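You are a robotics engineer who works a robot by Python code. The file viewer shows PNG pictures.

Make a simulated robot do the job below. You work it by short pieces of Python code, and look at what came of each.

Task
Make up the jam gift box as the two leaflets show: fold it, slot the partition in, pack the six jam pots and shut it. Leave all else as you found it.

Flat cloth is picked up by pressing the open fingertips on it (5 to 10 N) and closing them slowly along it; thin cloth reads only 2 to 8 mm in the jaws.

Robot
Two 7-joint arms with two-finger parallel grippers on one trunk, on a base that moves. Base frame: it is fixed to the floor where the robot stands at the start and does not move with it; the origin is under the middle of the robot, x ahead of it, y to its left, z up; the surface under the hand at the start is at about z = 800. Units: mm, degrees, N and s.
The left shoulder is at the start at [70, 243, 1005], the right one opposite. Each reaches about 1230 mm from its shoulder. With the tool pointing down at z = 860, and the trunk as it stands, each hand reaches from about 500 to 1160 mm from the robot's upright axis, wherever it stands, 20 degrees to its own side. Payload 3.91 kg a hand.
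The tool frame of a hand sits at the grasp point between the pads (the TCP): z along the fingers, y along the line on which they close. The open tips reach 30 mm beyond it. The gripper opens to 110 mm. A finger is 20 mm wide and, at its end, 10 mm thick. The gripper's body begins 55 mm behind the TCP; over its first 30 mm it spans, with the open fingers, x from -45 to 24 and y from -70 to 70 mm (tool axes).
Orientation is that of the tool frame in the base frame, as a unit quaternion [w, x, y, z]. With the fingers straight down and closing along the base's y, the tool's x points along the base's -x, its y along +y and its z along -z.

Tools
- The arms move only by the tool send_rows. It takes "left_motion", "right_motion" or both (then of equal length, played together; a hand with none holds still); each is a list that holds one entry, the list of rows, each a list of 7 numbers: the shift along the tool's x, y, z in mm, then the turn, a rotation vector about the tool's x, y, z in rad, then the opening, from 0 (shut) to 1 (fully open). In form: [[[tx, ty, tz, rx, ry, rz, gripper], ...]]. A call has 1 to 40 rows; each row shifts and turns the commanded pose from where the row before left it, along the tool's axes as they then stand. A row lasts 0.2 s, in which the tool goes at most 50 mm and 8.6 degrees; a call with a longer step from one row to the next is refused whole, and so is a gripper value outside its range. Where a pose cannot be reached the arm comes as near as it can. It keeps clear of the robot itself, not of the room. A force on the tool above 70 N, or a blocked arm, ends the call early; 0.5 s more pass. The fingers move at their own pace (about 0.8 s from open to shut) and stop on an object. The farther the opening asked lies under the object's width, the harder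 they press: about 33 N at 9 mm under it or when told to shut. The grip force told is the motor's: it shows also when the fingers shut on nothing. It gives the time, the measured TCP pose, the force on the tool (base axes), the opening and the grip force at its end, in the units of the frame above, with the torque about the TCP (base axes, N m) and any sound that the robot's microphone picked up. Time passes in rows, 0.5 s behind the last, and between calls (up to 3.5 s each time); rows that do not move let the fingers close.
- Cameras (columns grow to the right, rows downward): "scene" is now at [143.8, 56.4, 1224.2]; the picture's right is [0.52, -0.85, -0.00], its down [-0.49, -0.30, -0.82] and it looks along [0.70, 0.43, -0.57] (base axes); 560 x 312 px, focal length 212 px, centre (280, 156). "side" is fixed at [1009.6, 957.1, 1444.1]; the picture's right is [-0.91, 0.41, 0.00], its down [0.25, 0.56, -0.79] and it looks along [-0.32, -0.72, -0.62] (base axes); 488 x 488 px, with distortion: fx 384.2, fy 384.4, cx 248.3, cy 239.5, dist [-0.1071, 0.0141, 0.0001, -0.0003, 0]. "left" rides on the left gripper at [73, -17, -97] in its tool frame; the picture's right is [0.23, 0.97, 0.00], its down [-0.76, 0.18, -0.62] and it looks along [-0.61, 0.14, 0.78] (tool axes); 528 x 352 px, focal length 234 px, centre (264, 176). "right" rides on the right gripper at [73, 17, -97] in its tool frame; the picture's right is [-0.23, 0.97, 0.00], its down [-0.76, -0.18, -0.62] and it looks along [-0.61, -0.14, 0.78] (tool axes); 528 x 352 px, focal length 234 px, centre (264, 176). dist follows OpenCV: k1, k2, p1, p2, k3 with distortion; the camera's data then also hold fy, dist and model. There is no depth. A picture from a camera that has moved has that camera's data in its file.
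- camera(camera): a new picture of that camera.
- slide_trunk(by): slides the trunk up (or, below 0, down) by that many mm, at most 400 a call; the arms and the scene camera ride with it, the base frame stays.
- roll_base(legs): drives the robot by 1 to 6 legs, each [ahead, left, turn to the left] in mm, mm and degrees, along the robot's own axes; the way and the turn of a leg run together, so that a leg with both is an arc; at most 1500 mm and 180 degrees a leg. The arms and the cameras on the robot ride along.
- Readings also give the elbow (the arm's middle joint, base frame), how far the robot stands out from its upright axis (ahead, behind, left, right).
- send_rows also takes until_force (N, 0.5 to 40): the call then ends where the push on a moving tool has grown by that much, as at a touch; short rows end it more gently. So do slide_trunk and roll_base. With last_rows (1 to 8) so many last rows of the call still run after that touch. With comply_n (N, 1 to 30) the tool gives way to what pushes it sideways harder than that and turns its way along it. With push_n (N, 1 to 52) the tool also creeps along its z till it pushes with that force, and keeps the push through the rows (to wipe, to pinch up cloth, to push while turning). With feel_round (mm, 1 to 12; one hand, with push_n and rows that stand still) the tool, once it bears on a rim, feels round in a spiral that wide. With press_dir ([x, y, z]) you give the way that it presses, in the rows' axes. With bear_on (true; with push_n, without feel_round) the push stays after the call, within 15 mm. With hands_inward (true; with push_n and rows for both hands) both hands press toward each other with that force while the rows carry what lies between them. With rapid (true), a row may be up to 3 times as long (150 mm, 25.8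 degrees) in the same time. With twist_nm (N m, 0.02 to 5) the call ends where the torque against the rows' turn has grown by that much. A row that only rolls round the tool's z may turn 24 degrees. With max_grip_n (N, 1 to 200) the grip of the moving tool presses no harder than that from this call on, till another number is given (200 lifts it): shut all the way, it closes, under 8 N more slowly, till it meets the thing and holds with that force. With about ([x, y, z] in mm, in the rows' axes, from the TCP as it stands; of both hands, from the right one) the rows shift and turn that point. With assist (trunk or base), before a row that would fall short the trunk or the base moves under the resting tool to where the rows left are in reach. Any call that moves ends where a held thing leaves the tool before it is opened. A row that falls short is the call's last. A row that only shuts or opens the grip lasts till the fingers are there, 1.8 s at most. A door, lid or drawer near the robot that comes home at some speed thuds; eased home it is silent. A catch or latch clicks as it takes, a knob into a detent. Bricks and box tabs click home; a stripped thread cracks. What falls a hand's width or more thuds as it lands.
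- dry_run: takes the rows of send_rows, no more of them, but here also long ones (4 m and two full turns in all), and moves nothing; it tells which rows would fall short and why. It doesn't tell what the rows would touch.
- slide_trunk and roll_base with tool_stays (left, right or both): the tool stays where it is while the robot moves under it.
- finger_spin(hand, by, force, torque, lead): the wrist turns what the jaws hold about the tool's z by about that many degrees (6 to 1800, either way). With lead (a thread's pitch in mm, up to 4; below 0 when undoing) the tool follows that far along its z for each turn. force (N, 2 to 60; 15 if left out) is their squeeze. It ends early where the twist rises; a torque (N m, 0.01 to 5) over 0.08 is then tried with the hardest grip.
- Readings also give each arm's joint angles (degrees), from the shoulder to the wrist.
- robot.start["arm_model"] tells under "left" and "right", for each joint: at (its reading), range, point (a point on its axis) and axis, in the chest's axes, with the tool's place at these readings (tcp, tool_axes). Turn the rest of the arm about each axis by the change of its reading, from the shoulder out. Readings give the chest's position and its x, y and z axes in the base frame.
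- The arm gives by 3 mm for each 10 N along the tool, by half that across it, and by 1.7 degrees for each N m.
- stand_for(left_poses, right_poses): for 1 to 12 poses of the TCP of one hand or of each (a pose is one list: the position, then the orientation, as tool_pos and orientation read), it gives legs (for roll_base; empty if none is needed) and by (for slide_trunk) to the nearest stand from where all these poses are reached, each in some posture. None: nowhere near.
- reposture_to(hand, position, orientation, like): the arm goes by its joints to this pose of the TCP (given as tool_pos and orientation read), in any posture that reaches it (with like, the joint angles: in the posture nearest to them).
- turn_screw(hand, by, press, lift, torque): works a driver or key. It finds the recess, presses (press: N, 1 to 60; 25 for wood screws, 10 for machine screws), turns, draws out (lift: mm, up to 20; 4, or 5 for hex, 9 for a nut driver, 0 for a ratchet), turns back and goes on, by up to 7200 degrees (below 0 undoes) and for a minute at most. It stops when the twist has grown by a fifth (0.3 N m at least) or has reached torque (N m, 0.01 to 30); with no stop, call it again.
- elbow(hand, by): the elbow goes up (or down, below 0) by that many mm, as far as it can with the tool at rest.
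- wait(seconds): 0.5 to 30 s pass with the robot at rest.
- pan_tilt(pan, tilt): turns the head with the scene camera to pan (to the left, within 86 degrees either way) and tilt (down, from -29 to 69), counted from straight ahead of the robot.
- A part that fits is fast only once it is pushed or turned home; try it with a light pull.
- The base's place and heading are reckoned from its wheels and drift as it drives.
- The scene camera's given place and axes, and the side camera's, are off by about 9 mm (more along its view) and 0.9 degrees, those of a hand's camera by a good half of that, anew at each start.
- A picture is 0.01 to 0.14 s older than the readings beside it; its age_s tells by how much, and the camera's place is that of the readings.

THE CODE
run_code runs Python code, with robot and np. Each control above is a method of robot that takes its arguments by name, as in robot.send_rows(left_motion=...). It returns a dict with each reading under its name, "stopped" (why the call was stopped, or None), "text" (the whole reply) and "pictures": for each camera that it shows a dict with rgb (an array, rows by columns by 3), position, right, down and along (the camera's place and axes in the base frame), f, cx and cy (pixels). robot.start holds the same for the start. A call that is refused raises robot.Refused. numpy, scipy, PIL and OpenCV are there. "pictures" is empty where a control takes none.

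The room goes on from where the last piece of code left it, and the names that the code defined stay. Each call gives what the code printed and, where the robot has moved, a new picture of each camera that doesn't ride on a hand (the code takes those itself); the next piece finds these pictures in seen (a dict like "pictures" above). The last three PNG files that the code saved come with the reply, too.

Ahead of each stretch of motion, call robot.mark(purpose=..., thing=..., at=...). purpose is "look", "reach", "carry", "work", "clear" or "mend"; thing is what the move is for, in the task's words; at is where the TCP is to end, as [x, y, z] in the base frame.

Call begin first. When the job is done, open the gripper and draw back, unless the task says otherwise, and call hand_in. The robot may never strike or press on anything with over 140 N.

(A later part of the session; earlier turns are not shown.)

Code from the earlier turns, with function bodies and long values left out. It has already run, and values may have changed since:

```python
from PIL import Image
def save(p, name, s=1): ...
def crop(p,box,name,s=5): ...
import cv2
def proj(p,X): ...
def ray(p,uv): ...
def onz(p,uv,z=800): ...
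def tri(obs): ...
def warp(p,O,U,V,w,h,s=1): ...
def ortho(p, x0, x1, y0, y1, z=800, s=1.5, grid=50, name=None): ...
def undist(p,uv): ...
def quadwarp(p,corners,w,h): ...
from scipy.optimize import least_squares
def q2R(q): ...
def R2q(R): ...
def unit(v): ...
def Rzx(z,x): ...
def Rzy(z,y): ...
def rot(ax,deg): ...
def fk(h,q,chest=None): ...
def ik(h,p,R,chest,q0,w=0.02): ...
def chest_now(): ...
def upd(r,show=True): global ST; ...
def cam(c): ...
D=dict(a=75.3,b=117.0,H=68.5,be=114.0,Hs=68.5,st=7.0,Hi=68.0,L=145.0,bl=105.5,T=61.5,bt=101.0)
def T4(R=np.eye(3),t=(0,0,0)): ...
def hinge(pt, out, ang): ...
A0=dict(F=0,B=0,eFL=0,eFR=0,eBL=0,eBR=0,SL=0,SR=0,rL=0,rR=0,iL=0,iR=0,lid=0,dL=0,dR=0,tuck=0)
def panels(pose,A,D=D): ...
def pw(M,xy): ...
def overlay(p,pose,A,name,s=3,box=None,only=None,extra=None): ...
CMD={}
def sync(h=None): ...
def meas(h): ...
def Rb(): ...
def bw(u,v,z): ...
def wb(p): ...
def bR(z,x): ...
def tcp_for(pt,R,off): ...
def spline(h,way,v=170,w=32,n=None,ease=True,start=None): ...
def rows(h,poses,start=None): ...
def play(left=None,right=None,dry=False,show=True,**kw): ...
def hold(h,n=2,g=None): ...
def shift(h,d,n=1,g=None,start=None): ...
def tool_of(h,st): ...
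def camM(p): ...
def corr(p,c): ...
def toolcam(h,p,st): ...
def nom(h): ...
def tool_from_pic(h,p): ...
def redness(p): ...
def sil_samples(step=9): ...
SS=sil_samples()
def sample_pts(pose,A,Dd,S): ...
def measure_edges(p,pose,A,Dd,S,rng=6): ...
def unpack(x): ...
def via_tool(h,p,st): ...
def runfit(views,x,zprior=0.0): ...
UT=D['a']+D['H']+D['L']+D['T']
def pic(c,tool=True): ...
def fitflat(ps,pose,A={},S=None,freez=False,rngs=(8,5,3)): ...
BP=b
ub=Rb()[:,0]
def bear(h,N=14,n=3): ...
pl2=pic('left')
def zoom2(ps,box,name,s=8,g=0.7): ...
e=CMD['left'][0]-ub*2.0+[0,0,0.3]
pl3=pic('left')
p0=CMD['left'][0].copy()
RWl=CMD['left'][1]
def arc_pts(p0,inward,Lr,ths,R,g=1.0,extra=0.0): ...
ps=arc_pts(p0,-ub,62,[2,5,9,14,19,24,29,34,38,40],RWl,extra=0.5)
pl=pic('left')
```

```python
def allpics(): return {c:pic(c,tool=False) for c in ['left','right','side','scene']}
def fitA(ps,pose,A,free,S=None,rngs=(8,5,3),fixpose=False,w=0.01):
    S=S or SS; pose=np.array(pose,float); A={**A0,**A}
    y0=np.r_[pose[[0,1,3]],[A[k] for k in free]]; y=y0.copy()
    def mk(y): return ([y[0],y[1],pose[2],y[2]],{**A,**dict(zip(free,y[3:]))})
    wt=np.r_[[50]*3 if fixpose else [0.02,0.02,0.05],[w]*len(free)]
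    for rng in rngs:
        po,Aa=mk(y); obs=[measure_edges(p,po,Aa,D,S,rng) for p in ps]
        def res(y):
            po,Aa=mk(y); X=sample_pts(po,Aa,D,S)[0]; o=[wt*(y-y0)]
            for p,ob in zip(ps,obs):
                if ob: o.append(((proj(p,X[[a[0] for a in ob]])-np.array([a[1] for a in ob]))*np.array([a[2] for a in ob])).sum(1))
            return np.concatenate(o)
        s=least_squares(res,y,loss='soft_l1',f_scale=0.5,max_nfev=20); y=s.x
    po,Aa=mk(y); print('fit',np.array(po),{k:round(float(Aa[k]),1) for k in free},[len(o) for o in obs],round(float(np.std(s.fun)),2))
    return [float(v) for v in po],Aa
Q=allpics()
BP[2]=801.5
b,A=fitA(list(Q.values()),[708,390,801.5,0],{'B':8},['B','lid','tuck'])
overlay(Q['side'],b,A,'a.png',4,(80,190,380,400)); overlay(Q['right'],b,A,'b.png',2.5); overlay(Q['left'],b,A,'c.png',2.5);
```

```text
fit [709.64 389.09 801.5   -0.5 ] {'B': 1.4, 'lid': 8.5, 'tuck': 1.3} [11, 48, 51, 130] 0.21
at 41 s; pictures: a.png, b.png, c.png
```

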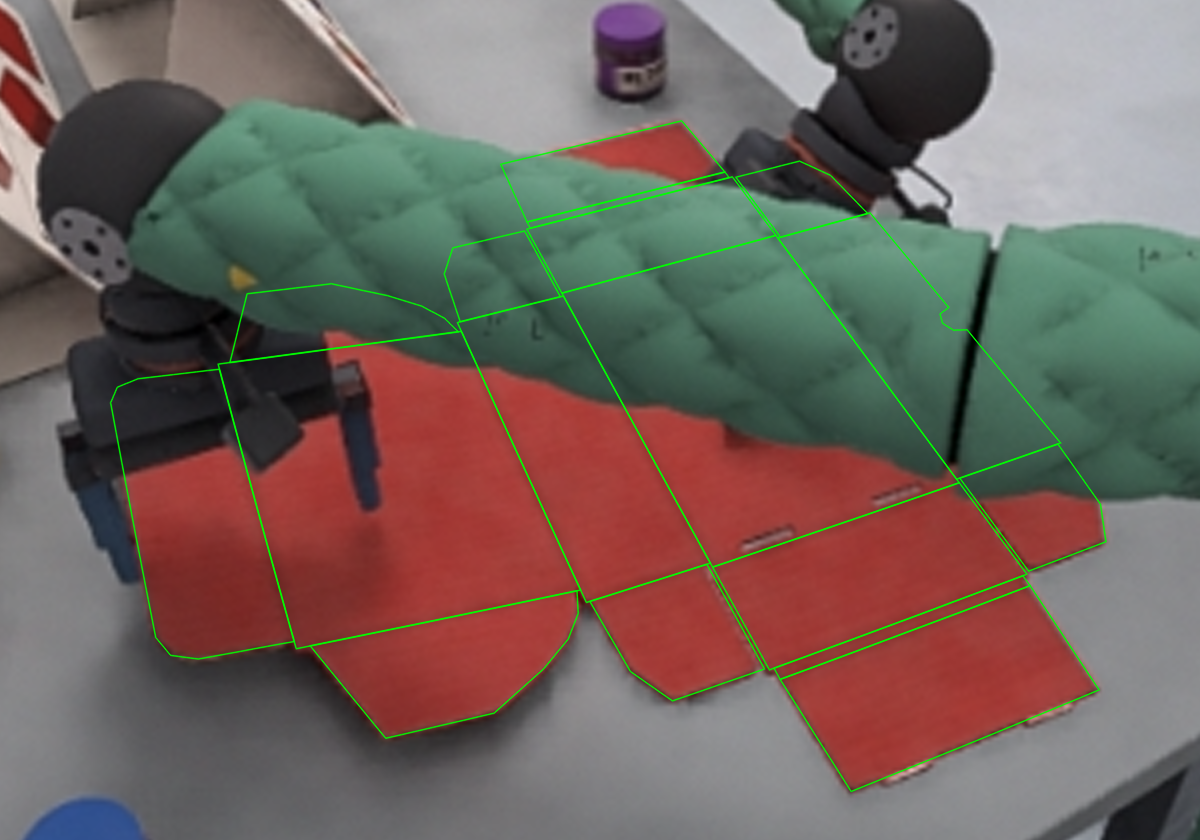

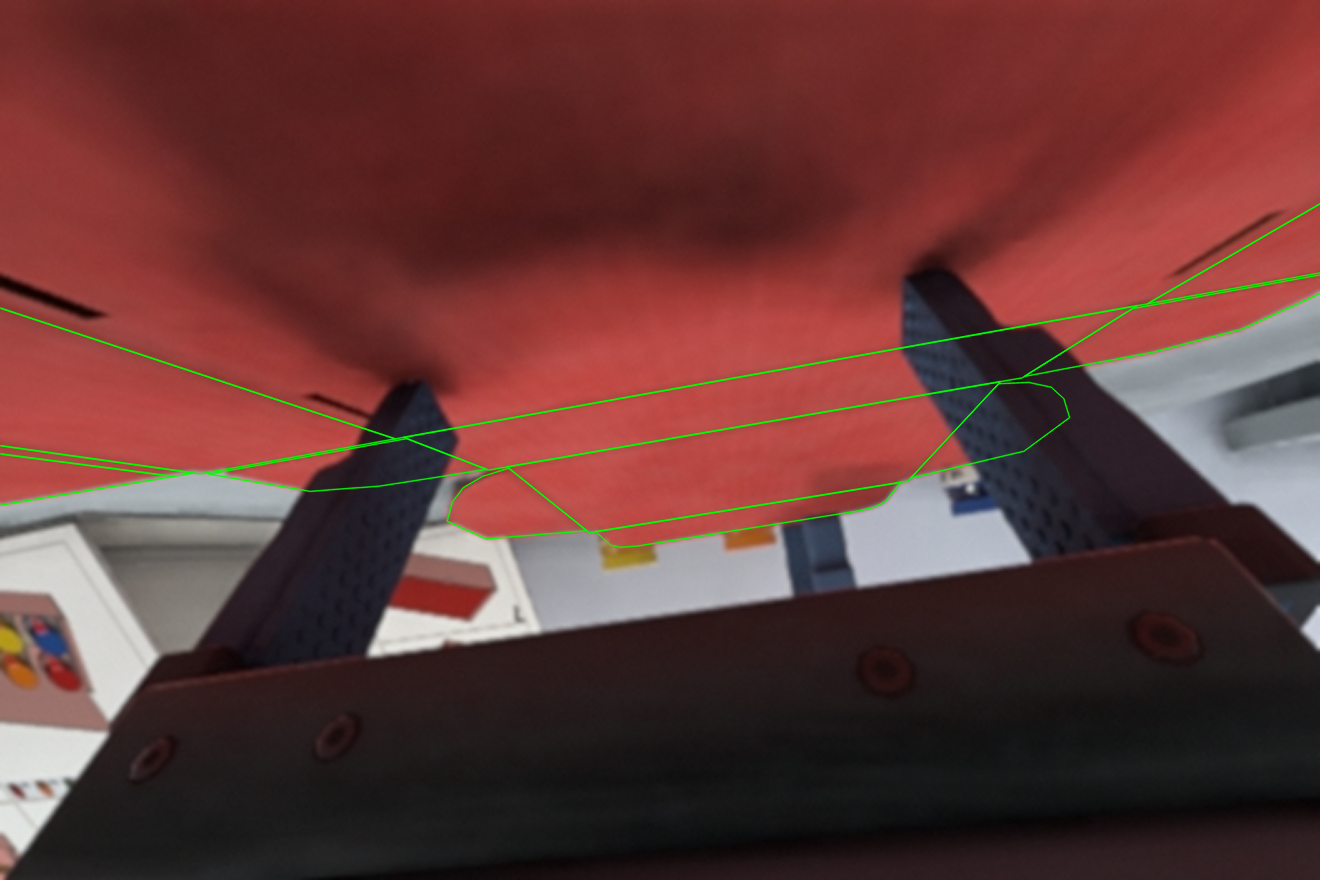

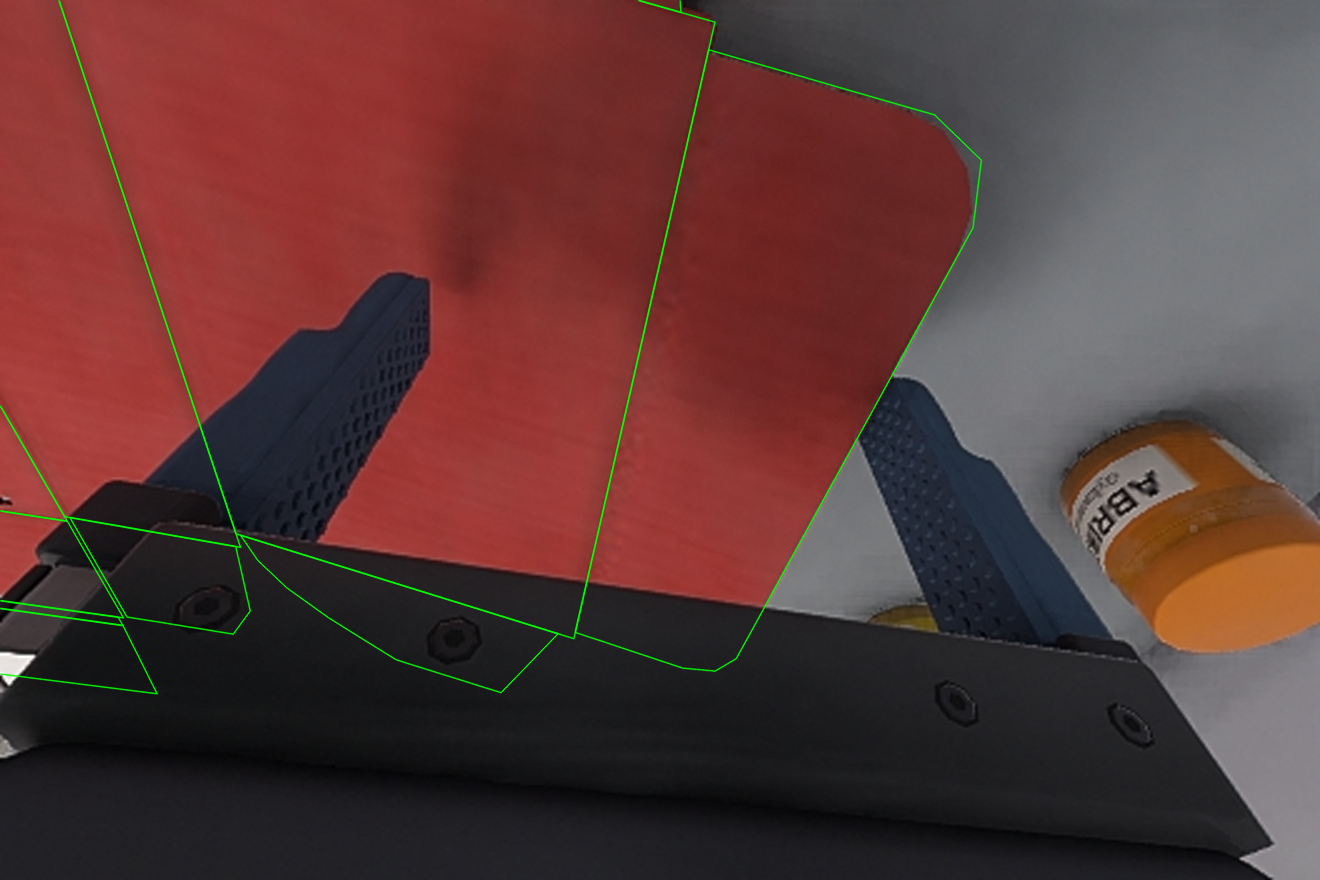

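```python
BP=b; ub=Rb()[:,0]; vb=Rb()[:,1]; ez=np.array([0,0,1.])
p,R=meas('left'); tip=p+R@[0,55,30]
CB=tip-ub*273.4-ez*38.8; print(CB)
def tipB(th,rad): return CB+rad*(ub*np.cos(np.radians(th))+ez*np.sin(np.radians(th)))
ps=[(tcp_for(tipB(a,rd),RWl,[0,55,30]),RWl,1.0) for a,rd in [(8.6,274.2),(10,274.9),(12.5,275),(15.5,275),(19,275),(22.5,275),(26,275),(29.5,275),(32.5,275),(34.5,275),(35,275)]]
robot.mark(purpose="work",thing="fold the back wall up by the lid's edge",at=ps[-1][0].tolist())
r=play(left=ps+ps[-1:]*2)
Q=allpics()
b,A=fitA(list(Q.values()),BP,{'B':24,'lid':14,'tuck':1},['B','lid','tuck'])
overlay(Q['side'],b,A,'a.png',4,(80,190,380,400)); overlay(Q['left'],b,A,'c.png',2.5);
```

```text
[784.82 425.38 801.71]
t=43.2 stop=None
 l: p=[956.3, 425.4, 990.0] F=[-0.3, 0.2, -0.3] M=[-0.02, -0.01, 0.02] o=110.0 g=0.1 q=[88, 19, -81, 68, 86, -98, -44]
 r: p=[722.1, 362.3, 832.8] F=[-1.2, -1.2, 14.7] M=[-0.04, -0.14, -0.02] o=110.3 g=0.0 q=[77, 34, -96, 120, -148, 81, -91]
  > left_mean force: [0.64, 0.11, -0.22]
  > right_mean force: [-1.59, -0.15, 14.26]
  > left joints allow a turn about the tool's z of: [120.0, -220.0]
   left err [ 0.2  0.9 -1.1] 0.5 box [246.3  38.5 188.5]
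fit [710.45 389.48 801.5   -0.25] {'B': 0.3, 'lid': 13.7, 'tuck': 2.6} [26, 22, 83, 93] 0.6
at 43 s; pictures: scene, side, a.png, c.png
```

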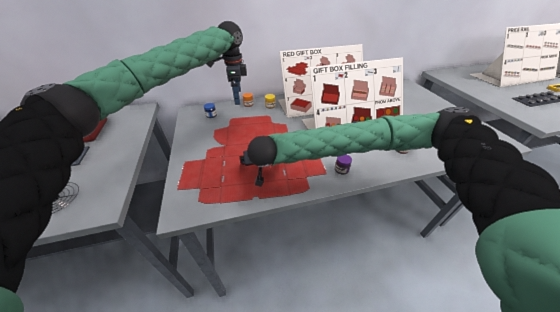

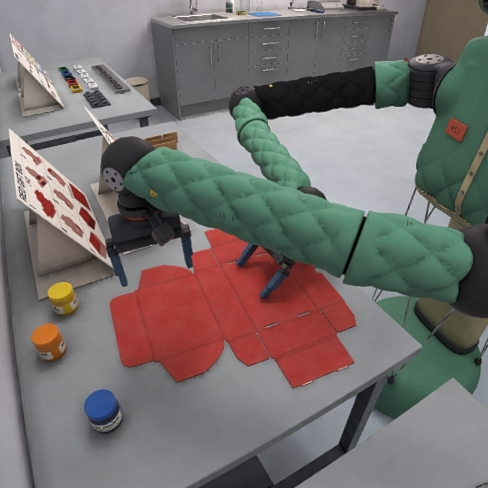

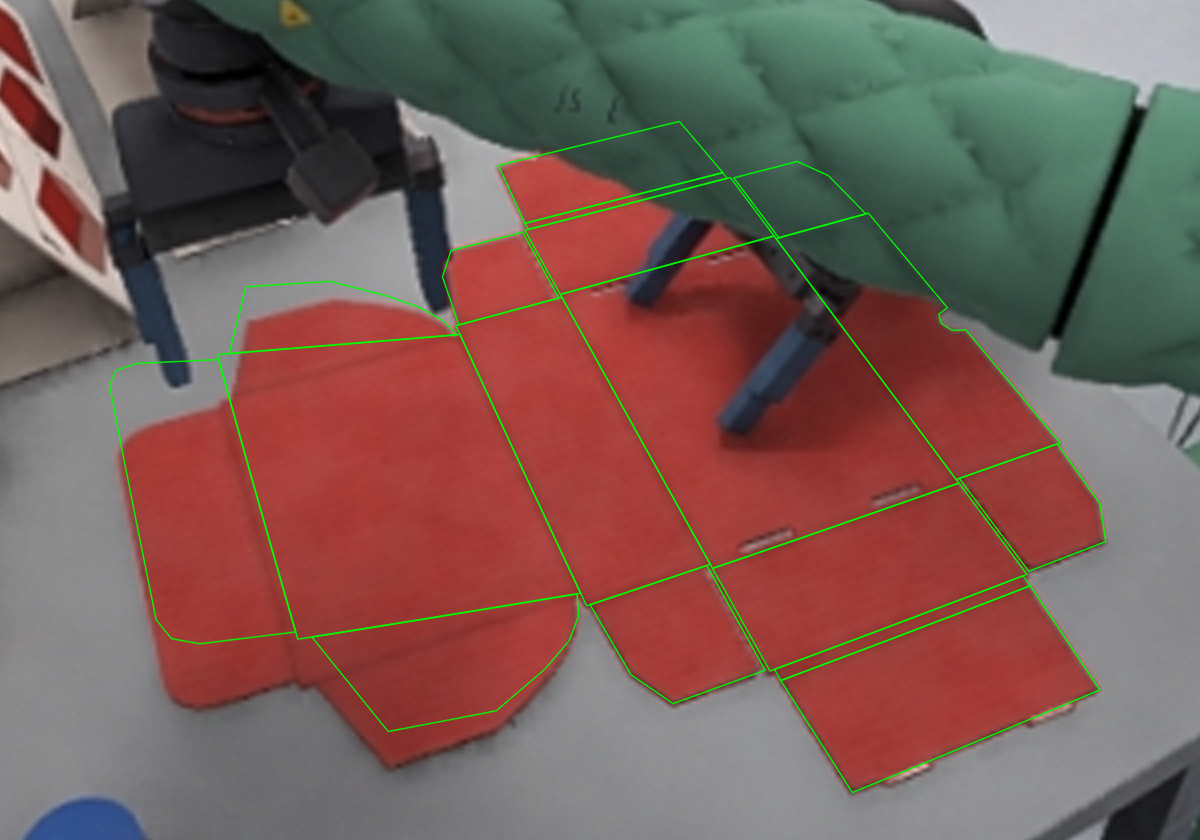

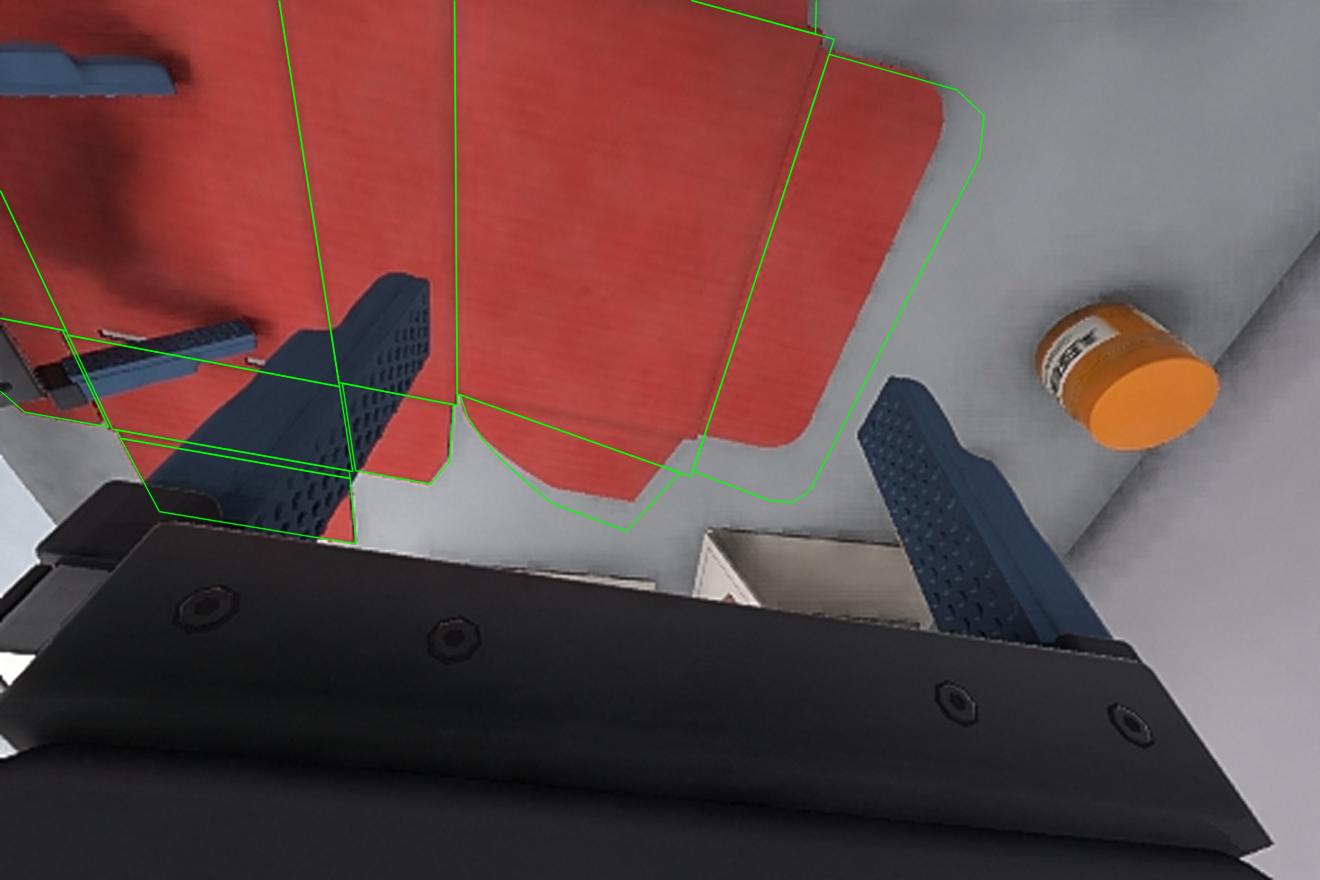

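```python
b,A=fitA(list(Q.values()),BP,{},['B','lid','tuck'])
BP=b; ub=Rb()[:,0]; vb=Rb()[:,1]
t=np.radians(1.6); RWl=bR([-np.sin(t),0,-np.cos(t)],[0,1,0])
e=bw(UT+6,10,0); e[2]=800.6
pW=tcp_for(e,RWl,[0,55,30])
robot.mark(purpose="mend",thing="edge of the lid's tuck flap, which slipped off",at=pW.tolist())
r=play(left=spline('left',[(pW+[0,0,30],RWl,1.0),(pW+[0,0,4],RWl,1.0)],v=150)+[(pW+[0,0,2],RWl,1.0),(pW+[0,0,0.8],RWl,1.0)]+[(pW,RWl,1.0)]*3)
r=bear('right',26)
pl=pic('left'); overlay(pl,BP,{},'a.png',2.5); fitflat([pl],[BP[0],BP[1],802.5,BP[3]])
p,R=meas('left'); print('pad edge',p+R@[0,55,30],wb(p+R@[0,55,30]),'inner',p+R@[0,-55,30])
```

```text
fit [710.1  389.43 801.5   -0.28] {'B': 0.3, 'lid': -0.4, 'tuck': -0.3} [61, 52, 116, 138] 0.3
t=45.9 stop=None
 l: p=[1013.1, 398.8, 833.3] F=[-0.3, -0.7, 0.3] M=[-0.04, -0.04, -0.04] o=109.9 g=0.0 q=[81, 10, -84, 50, 82, -88, -52]
 r: p=[722.1, 362.2, 832.8] F=[-1.2, 1.9, 15.4] M=[-0.05, -0.18, 0.01] o=110.3 g=0.1 q=[78, 34, -96, 120, -147, 81, -91]
  > left_mean force: [-0.33, 0.18, 0.21]
  > right_mean force: [-0.82, 1.43, 14.54]
  > left joints allow a turn about the tool's z of: [110.0, -220.0]
   left err [-0.2  0.9  1.2] 0.7 box [303.   10.9  31.8]
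t=46.7 stop=None
 l: p=[1013.0, 398.8, 833.2] F=[0.4, 0.8, 0.6] M=[-0.05, -0.06, -0.01] o=110.0 g=0.1 q=[81, 10, -85, 50, 82, -88, -52]
 r: p=[721.9, 362.2, 832.6] F=[-1.2, 0.8, 25.7] M=[-0.09, -0.31, -0.02] o=110.3 g=0.1 q=[78, 34, -96, 120, -148, 81, -91]
  > left_mean force: [0.11, -0.37, 0.59]
  > right_mean force: [-0.84, 0.89, 21.14]
  > right joints allow a turn about the tool's z of: [290.0, -120.0]
   right err [0. 0. 0.] 0.0 box [ 11.9 -27.2  31.1]
fit [710.97 389.42 802.5   -0.2 ] [8] 0.06
pad edge [1066.86  398.12  801.2 ] [356.71  10.46  -0.3 ] inner [956.94 399.67 805.24]
at 47 s; pictures: scene, side, a.png
```

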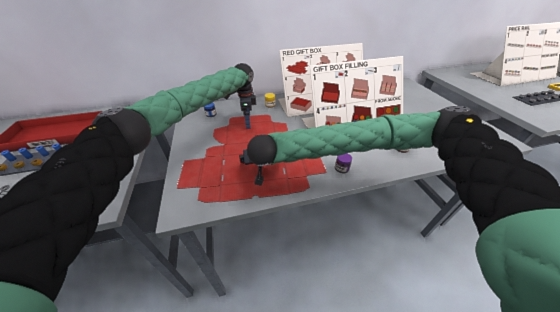

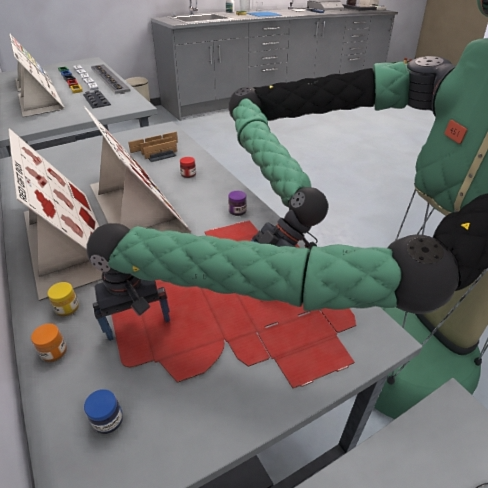

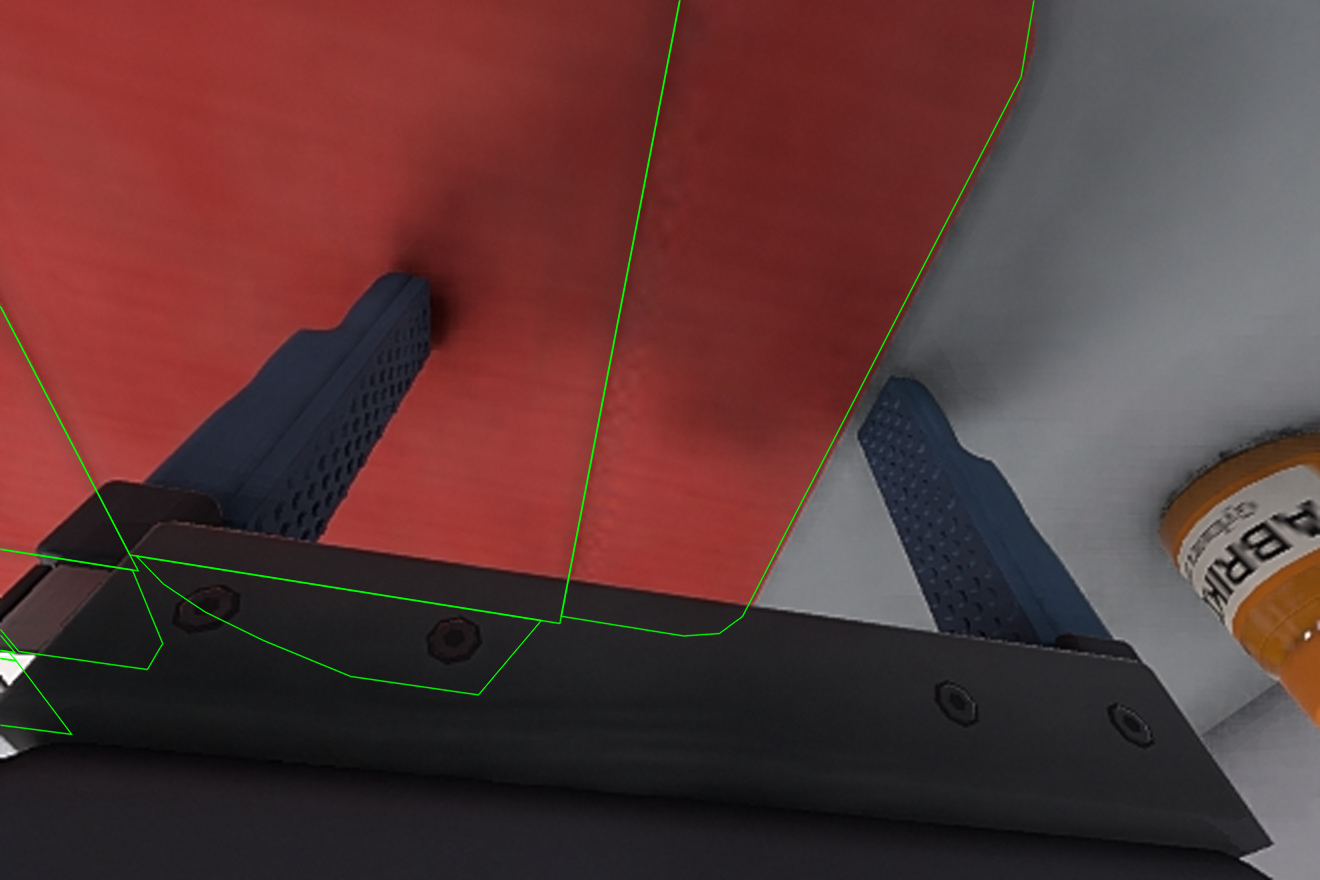

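```python
robot.mark(purpose="work",thing="fold the lid's tuck flap up by its edge",at=(CMD['left'][0]-ub*8).tolist())
c=CMD['left'][0].copy()
ps=[(c-ub*d+[0,0,-z],RWl,1.0) for d,z in [(1.5,0.6),(3.5,0.8),(5.5,0.8),(7.2,0.8),(8.4,0.8)]]
r=play(left=ps+ps[-1:]*2)
p,R=meas('left'); print('pad edge',p+R@[0,55,30],'inner',p+R@[0,-55,30])
pl3=pic('left'); zoom2([pl2,pl3],(310,120,400,210),'a.png')
```

```text
t=48.5 stop=None
 l: p=[1007.0, 398.7, 831.6] F=[13.4, 0.8, 0.4] M=[0.03, -0.35, -0.01] o=110.1 g=0.2 q=[81, 12, -84, 53, 81, -88, -50]
 r: p=[721.6, 362.2, 832.6] F=[-4.5, 0.4, 24.5] M=[-0.07, -0.15, 0.09] o=110.3 g=0.1 q=[78, 35, -96, 120, -148, 81, -91]
  > left_mean force: [13.39, -0.29, 1.18]
  > right_mean force: [-4.4, -0.27, 26.29]
  > left joints allow a turn about the tool's z of: [120.0, -220.0]
   left err [2.1 0.7 0.3] 0.3 box [296.9  10.7  30.1]
pad edge [1061.26  398.28  800.29] inner [951.3  399.21 802.93]
at 49 s; pictures: scene, side, a.png
```

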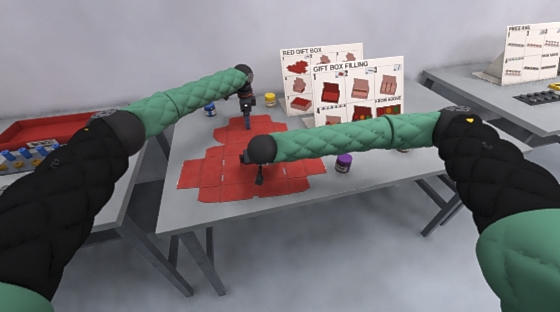

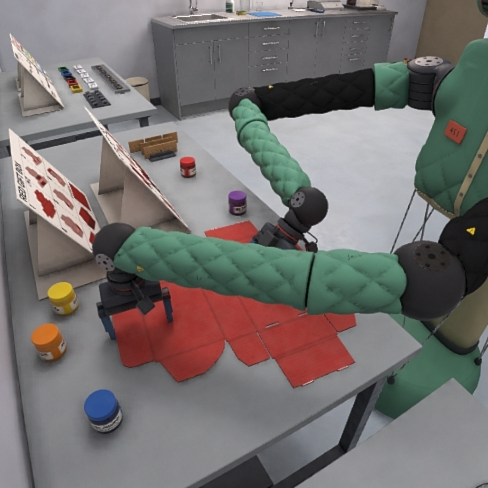

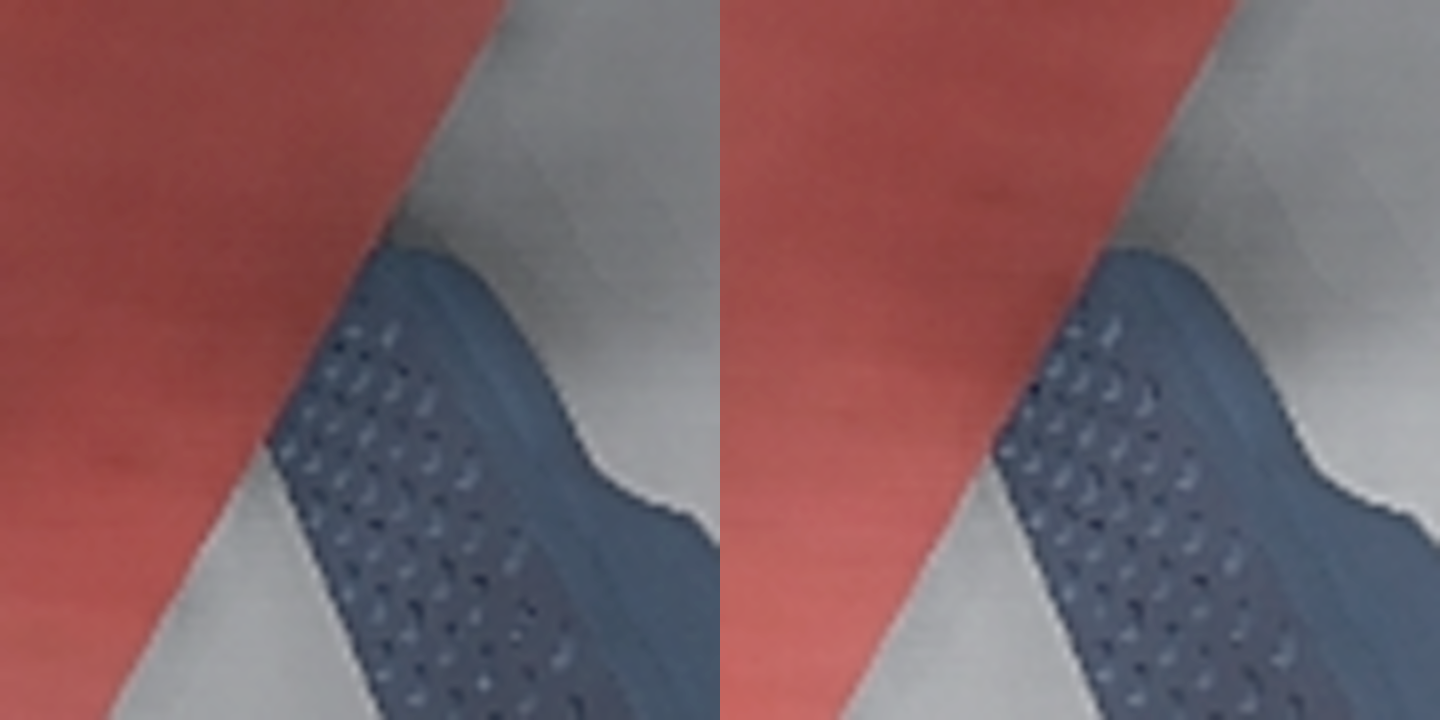

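```python
p,R=meas('left'); tip=p+R@[0,55,30]
CT=tip-ub*62.2; CT[2]=CMD['left'][0][2]+(RWl@[0,55,30])[2]
vofs=(CMD['left'][0]-p)@vb; CT+=vb*vofs
def toggle(C,out,Lr,th,xdir,g=1.0,clr=2.3,half=55):
    tp=C+Lr*(out*np.cos(np.radians(th))+ez*np.sin(np.radians(th)))
    ph=np.arcsin((tp[2]-C[2]-clr)/(2*half+10))
    R=Rzx(out*np.sin(ph)-ez*np.cos(ph),xdir); s=np.sign(R[:,1]@out)
    return (tcp_for(tp,R,[0,s*half,30]),R,g)
ps=[toggle(CT,ub,60.0,a,vb) for a in [2,6,12,19,26,34,42,50,58,66,73,78,80]]
print(ps[0][0]-CMD['left'][0])
robot.mark(purpose="work",thing="fold the lid's tuck flap up by its edge",at=ps[-1][0].tolist())
r=play(left=ps+ps[-1:]*2)
Q=allpics()
overlay(Q['side'],BP,{'tuck':80},'a.png',4,(80,190,380,400)); overlay(Q['left'],BP,{'tuck':80},'c.png',2.5);
```

```text
[-0.84 -0.15  0.66]
t=51.7 stop=None
 l: p=[945.3, 399.8, 860.0] F=[1.2, -0.4, 1.0] M=[0.03, 0.02, -0.05] o=109.7 g=0.0 q=[81, 25, -88, 85, 56, -73, -26]
 r: p=[721.1, 362.8, 831.3] F=[-4.9, -2.0, 27.6] M=[-0.06, -0.22, 0.13] o=110.3 g=0.1 q=[77, 35, -96, 120, -148, 81, -91]
  > left_mean force: [0.1, -1.2, 1.6]
  > right_mean force: [-3.99, -1.84, 27.24]
  > left joints allow a turn about the tool's z of: [150.0, -240.0]
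   left err [-1.5  1.7  0.7] 0.5 box [235.1  11.5  58.5]
at 52 s; pictures: scene, side, a.png, c.png
```

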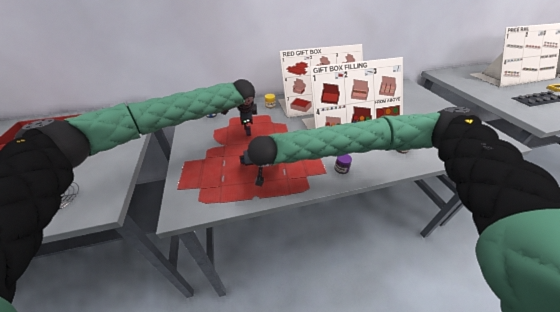

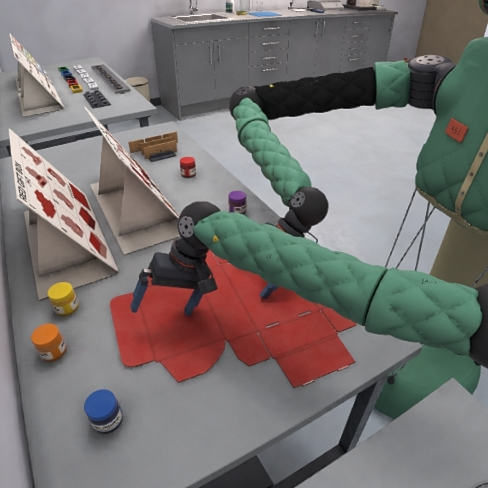

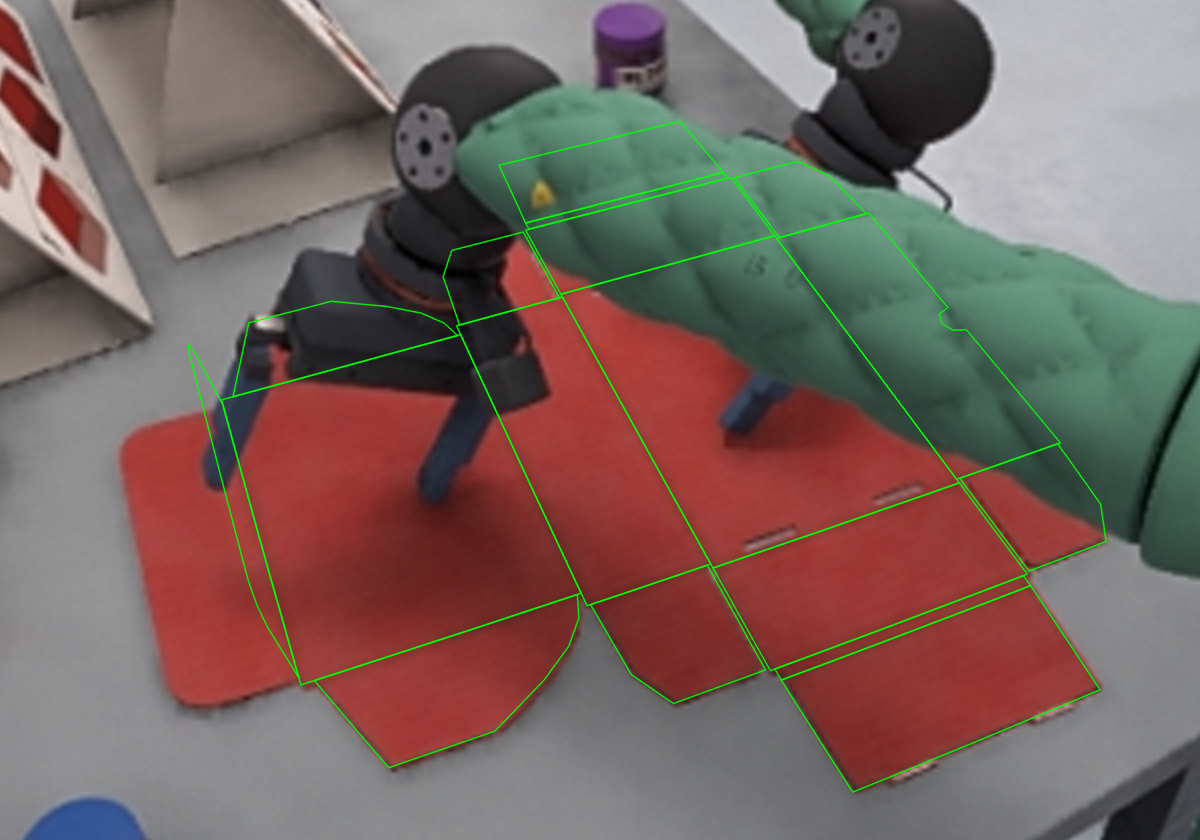

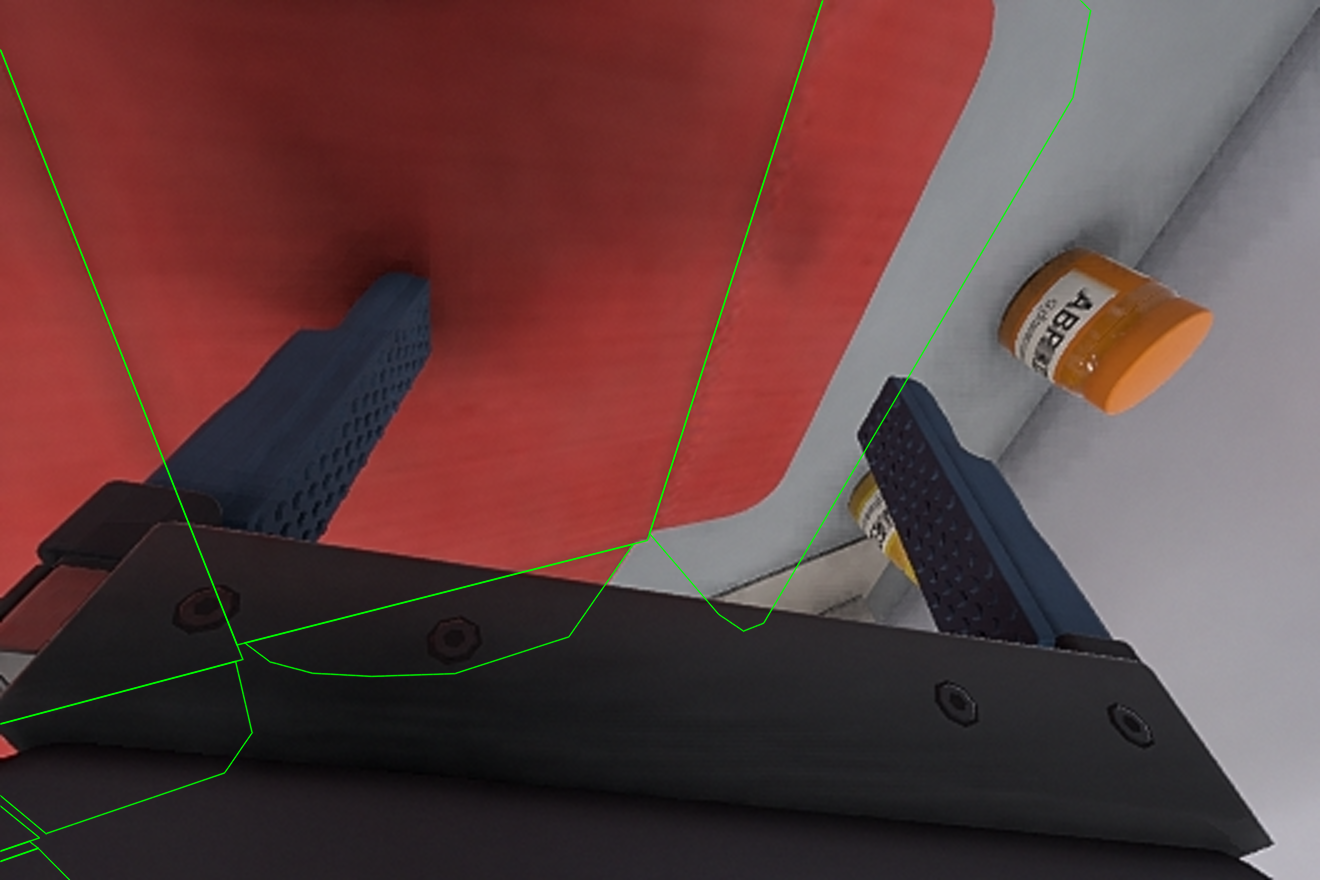

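```python
b,A=fitA(list(Q.values()),BP,{},['B','lid','tuck'])
BP=b; ub=Rb()[:,0]; vb=Rb()[:,1]
def Rw(out,xd,lean=1.6,roll=0,yaw=0):
    R=Rzx(-out*np.sin(np.radians(lean))-ez*np.cos(np.radians(lean)),xd)
    return rot(ez,yaw)@R@rot([0,1,0],roll)
print(Rw(ub,vb,0,30)[:,2])
RWl=Rw(ub,vb,1.8,0,-2)
e=bw(UT+5.5,-28,0); e[2]=799.9
pW=tcp_for(e,RWl,[0,55,30])
robot.mark(purpose="mend",thing="edge of the lid's tuck flap, which slipped off",at=pW.tolist())
r=play(left=spline('left',[(pW+[-25,10,30],rot(vb,-10)@RWl,1.0),(pW+[0,0,10],RWl,1.0),(pW+[0,0,4],RWl,1.0)],v=110)+[(pW+[0,0,2],RWl,1.0),(pW+[0,0,0.8],RWl,1.0)]+[(pW,RWl,1.0)]*3)
pl=pic('left'); overlay(pl,BP,{},'a.png',2.5)
p,R=meas('left'); print('pad edge',p+R@[0,55,30],wb(p+R@[0,55,30]),'inner',p+R@[0,-55,30])
```

```text
fit [709.82 389.21 801.5    0.06] {'B': -0.3, 'lid': 0.6, 'tuck': 2.7} [25, 50, 74, 129] 0.19
[-0.    0.5  -0.87]
t=54.2 stop=None
 l: p=[1012.2, 364.5, 832.8] F=[-0.5, 0.6, 2.8] M=[0.01, -0.14, 0.05] o=109.7 g=0.0 q=[81, 7, -85, 48, 82, -88, -52]
 r: p=[721.1, 362.8, 831.3] F=[-3.7, -0.7, 26.7] M=[-0.08, -0.21, 0.12] o=110.3 g=0.0 q=[78, 35, -96, 120, -147, 81, -91]
  > left_mean force: [-1.09, 0.63, 2.61]
  > right_mean force: [-3.66, -0.56, 25.47]
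  > left joints allow a turn about the tool's z of: [110.0, -230.0]
   left err [-0.5  1.1  1.2] 0.3 box [302.4 -25.   31.3]
pad edge [1066.11  362.58  800.95] [356.27 -26.97  -0.55] inner [956.25 366.62 804.69]
at 54 s; pictures: scene, side, a.png
```

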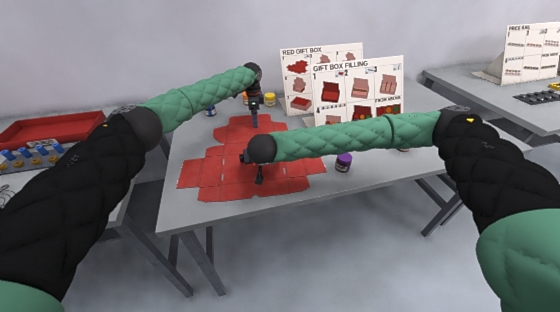

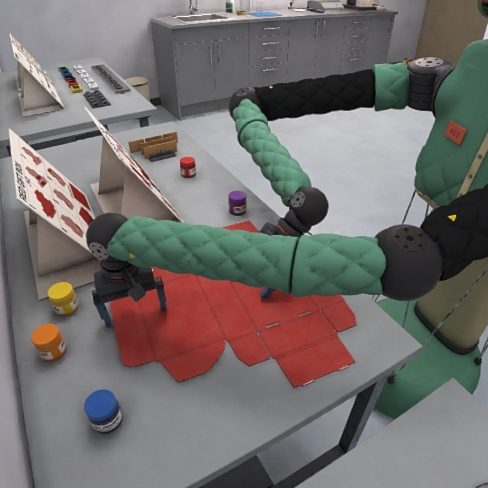

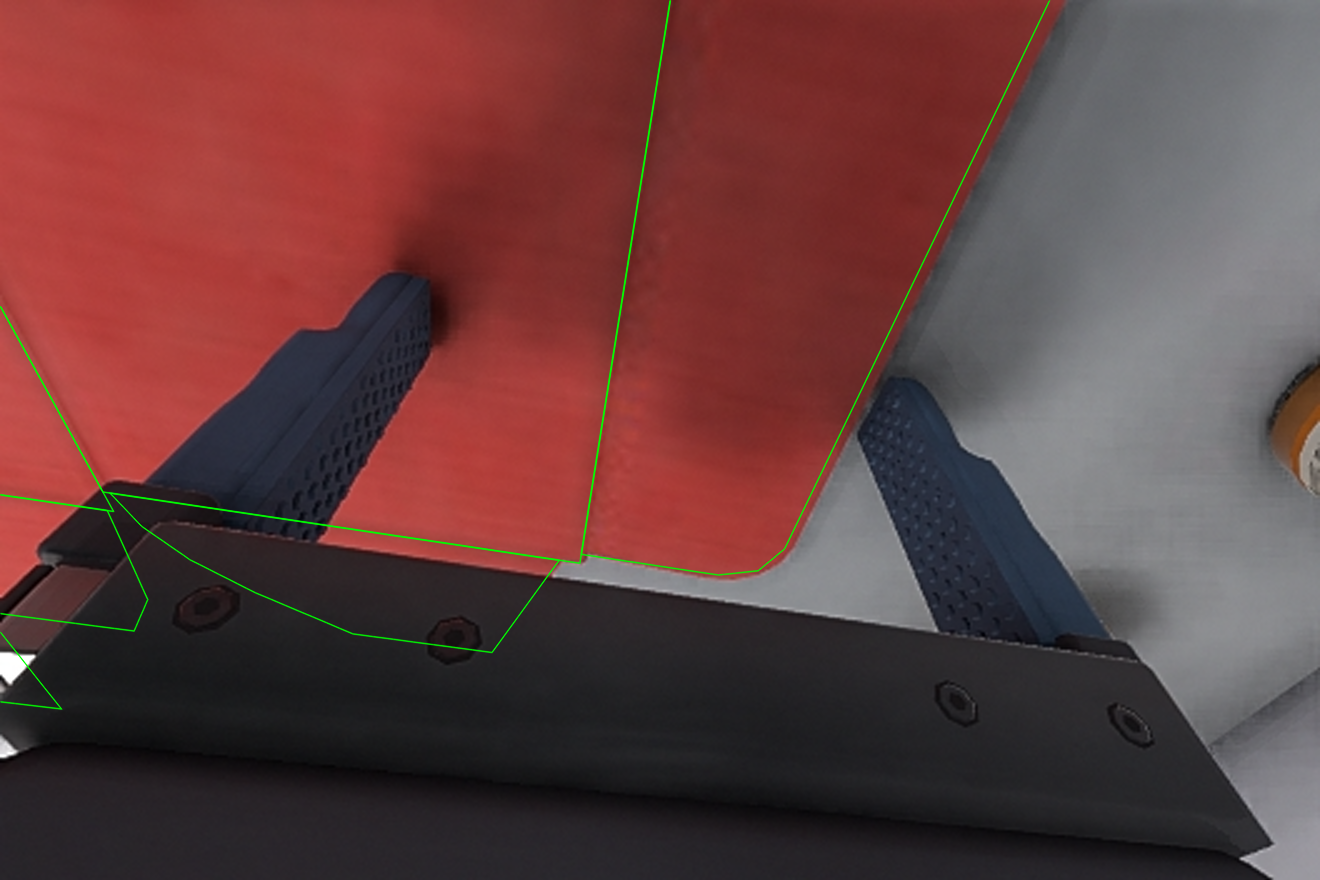

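```python
robot.mark(purpose="work",thing="lift the lid and back wall by the tuck flap's edge",at=CMD['left'][0].tolist())
c=CMD['left'][0]+[0,0,0.5]
r=play(left=[(c,RWl,0.0)]*5,max_grip_n=4)
pl3=pic('left'); save(pl3,'a.png',2.5)
```

```text
t=60.2 stop=None
 l: p=[1014.1, 363.9, 832.6] F=[10.0, -1.1, 0.8] M=[-0.05, -0.32, 0.05] o=97.0 g=4.5 q=[81, 7, -85, 48, 82, -88, -52]
 r: p=[721.0, 362.8, 831.3] F=[-4.6, -0.5, 27.5] M=[-0.09, -0.22, 0.1] o=110.2 g=0.1 q=[78, 35, -96, 120, -147, 81, -91]
  > left_mean force: [9.05, -0.8, 0.19]
  > right_mean force: [-4.79, -0.08, 27.28]
  > left joints allow a turn about the tool's z of: [110.0, -230.0]
   left err [1.4 0.5 0.5] 0.3 box [304.3 -25.6  31.1]
at 60 s; pictures: scene, side, a.png
```

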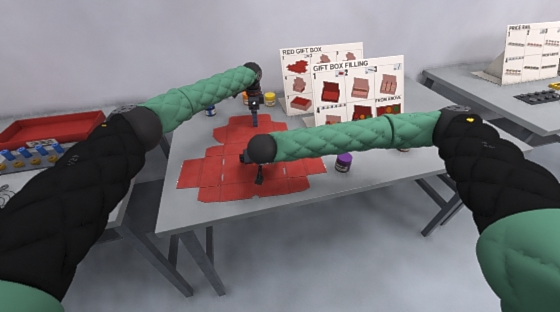

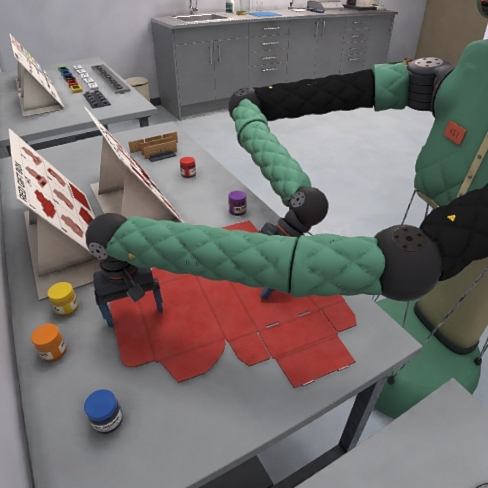

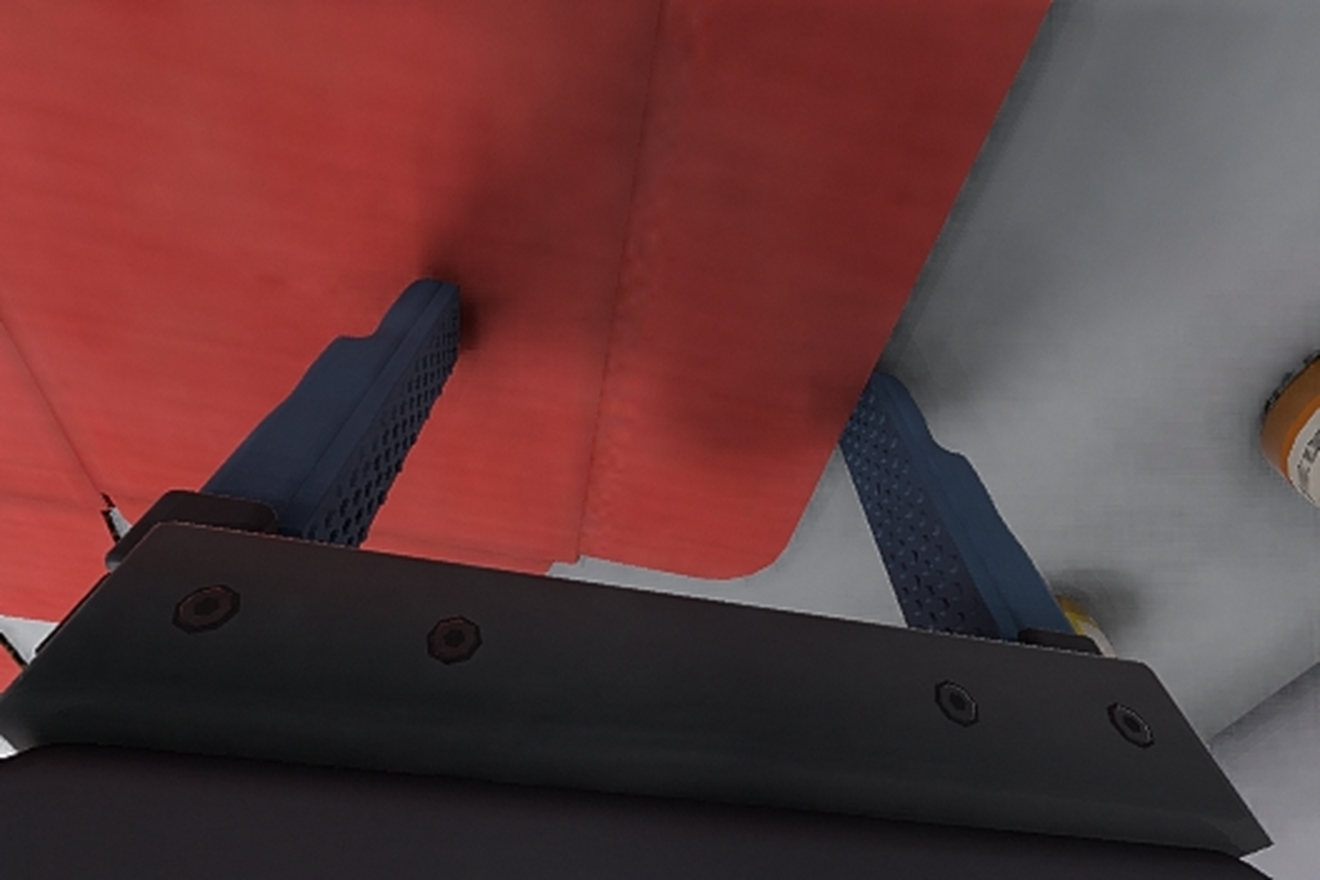

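```python
c=CMD['left'][0].copy()
ps=[(c+[0,0,z]-ub*z*z/552,RWl,0.0) for z in [2,7,14,22,30,38,43,45]]
robot.mark(purpose="work",thing="lift the lid and back wall by the tuck flap's edge",at=ps[-1][0].tolist())
r=play(left=ps,max_grip_n=2)
Q=allpics()
b,A=fitA(list(Q.values()),BP,{'B':4,'lid':6,'tuck':5},['B','lid','tuck'])
overlay(Q['side'],b,A,'a.png',4,(80,190,380,400)); overlay(Q['left'],b,A,'c.png',2.5);
```

```text
t=62.5 stop=None
 l: p=[1008.7, 362.9, 877.0] F=[5.0, 0.4, 0.3] M=[-0.03, -0.17, 0.04] o=96.3 g=2.5 q=[84, 8, -85, 50, 83, -91, -51]
 r: p=[721.0, 362.8, 831.3] F=[-5.2, -1.0, 26.9] M=[-0.06, -0.24, 0.11] o=110.2 g=0.2 q=[78, 35, -96, 120, -147, 81, -91]
  > left joints allow a turn about the tool's z of: [120.0, -220.0]
   left err [-0.3 -0.5 -0.1] 0.4 box [298.9 -26.6  75.5]
fit [708.99 389.36 801.5    0.  ] {'B': 3.4, 'lid': 6.5, 'tuck': 5.9} [18, 51, 55, 131] 0.27
at 63 s; pictures: scene, side, a.png, c.png
```

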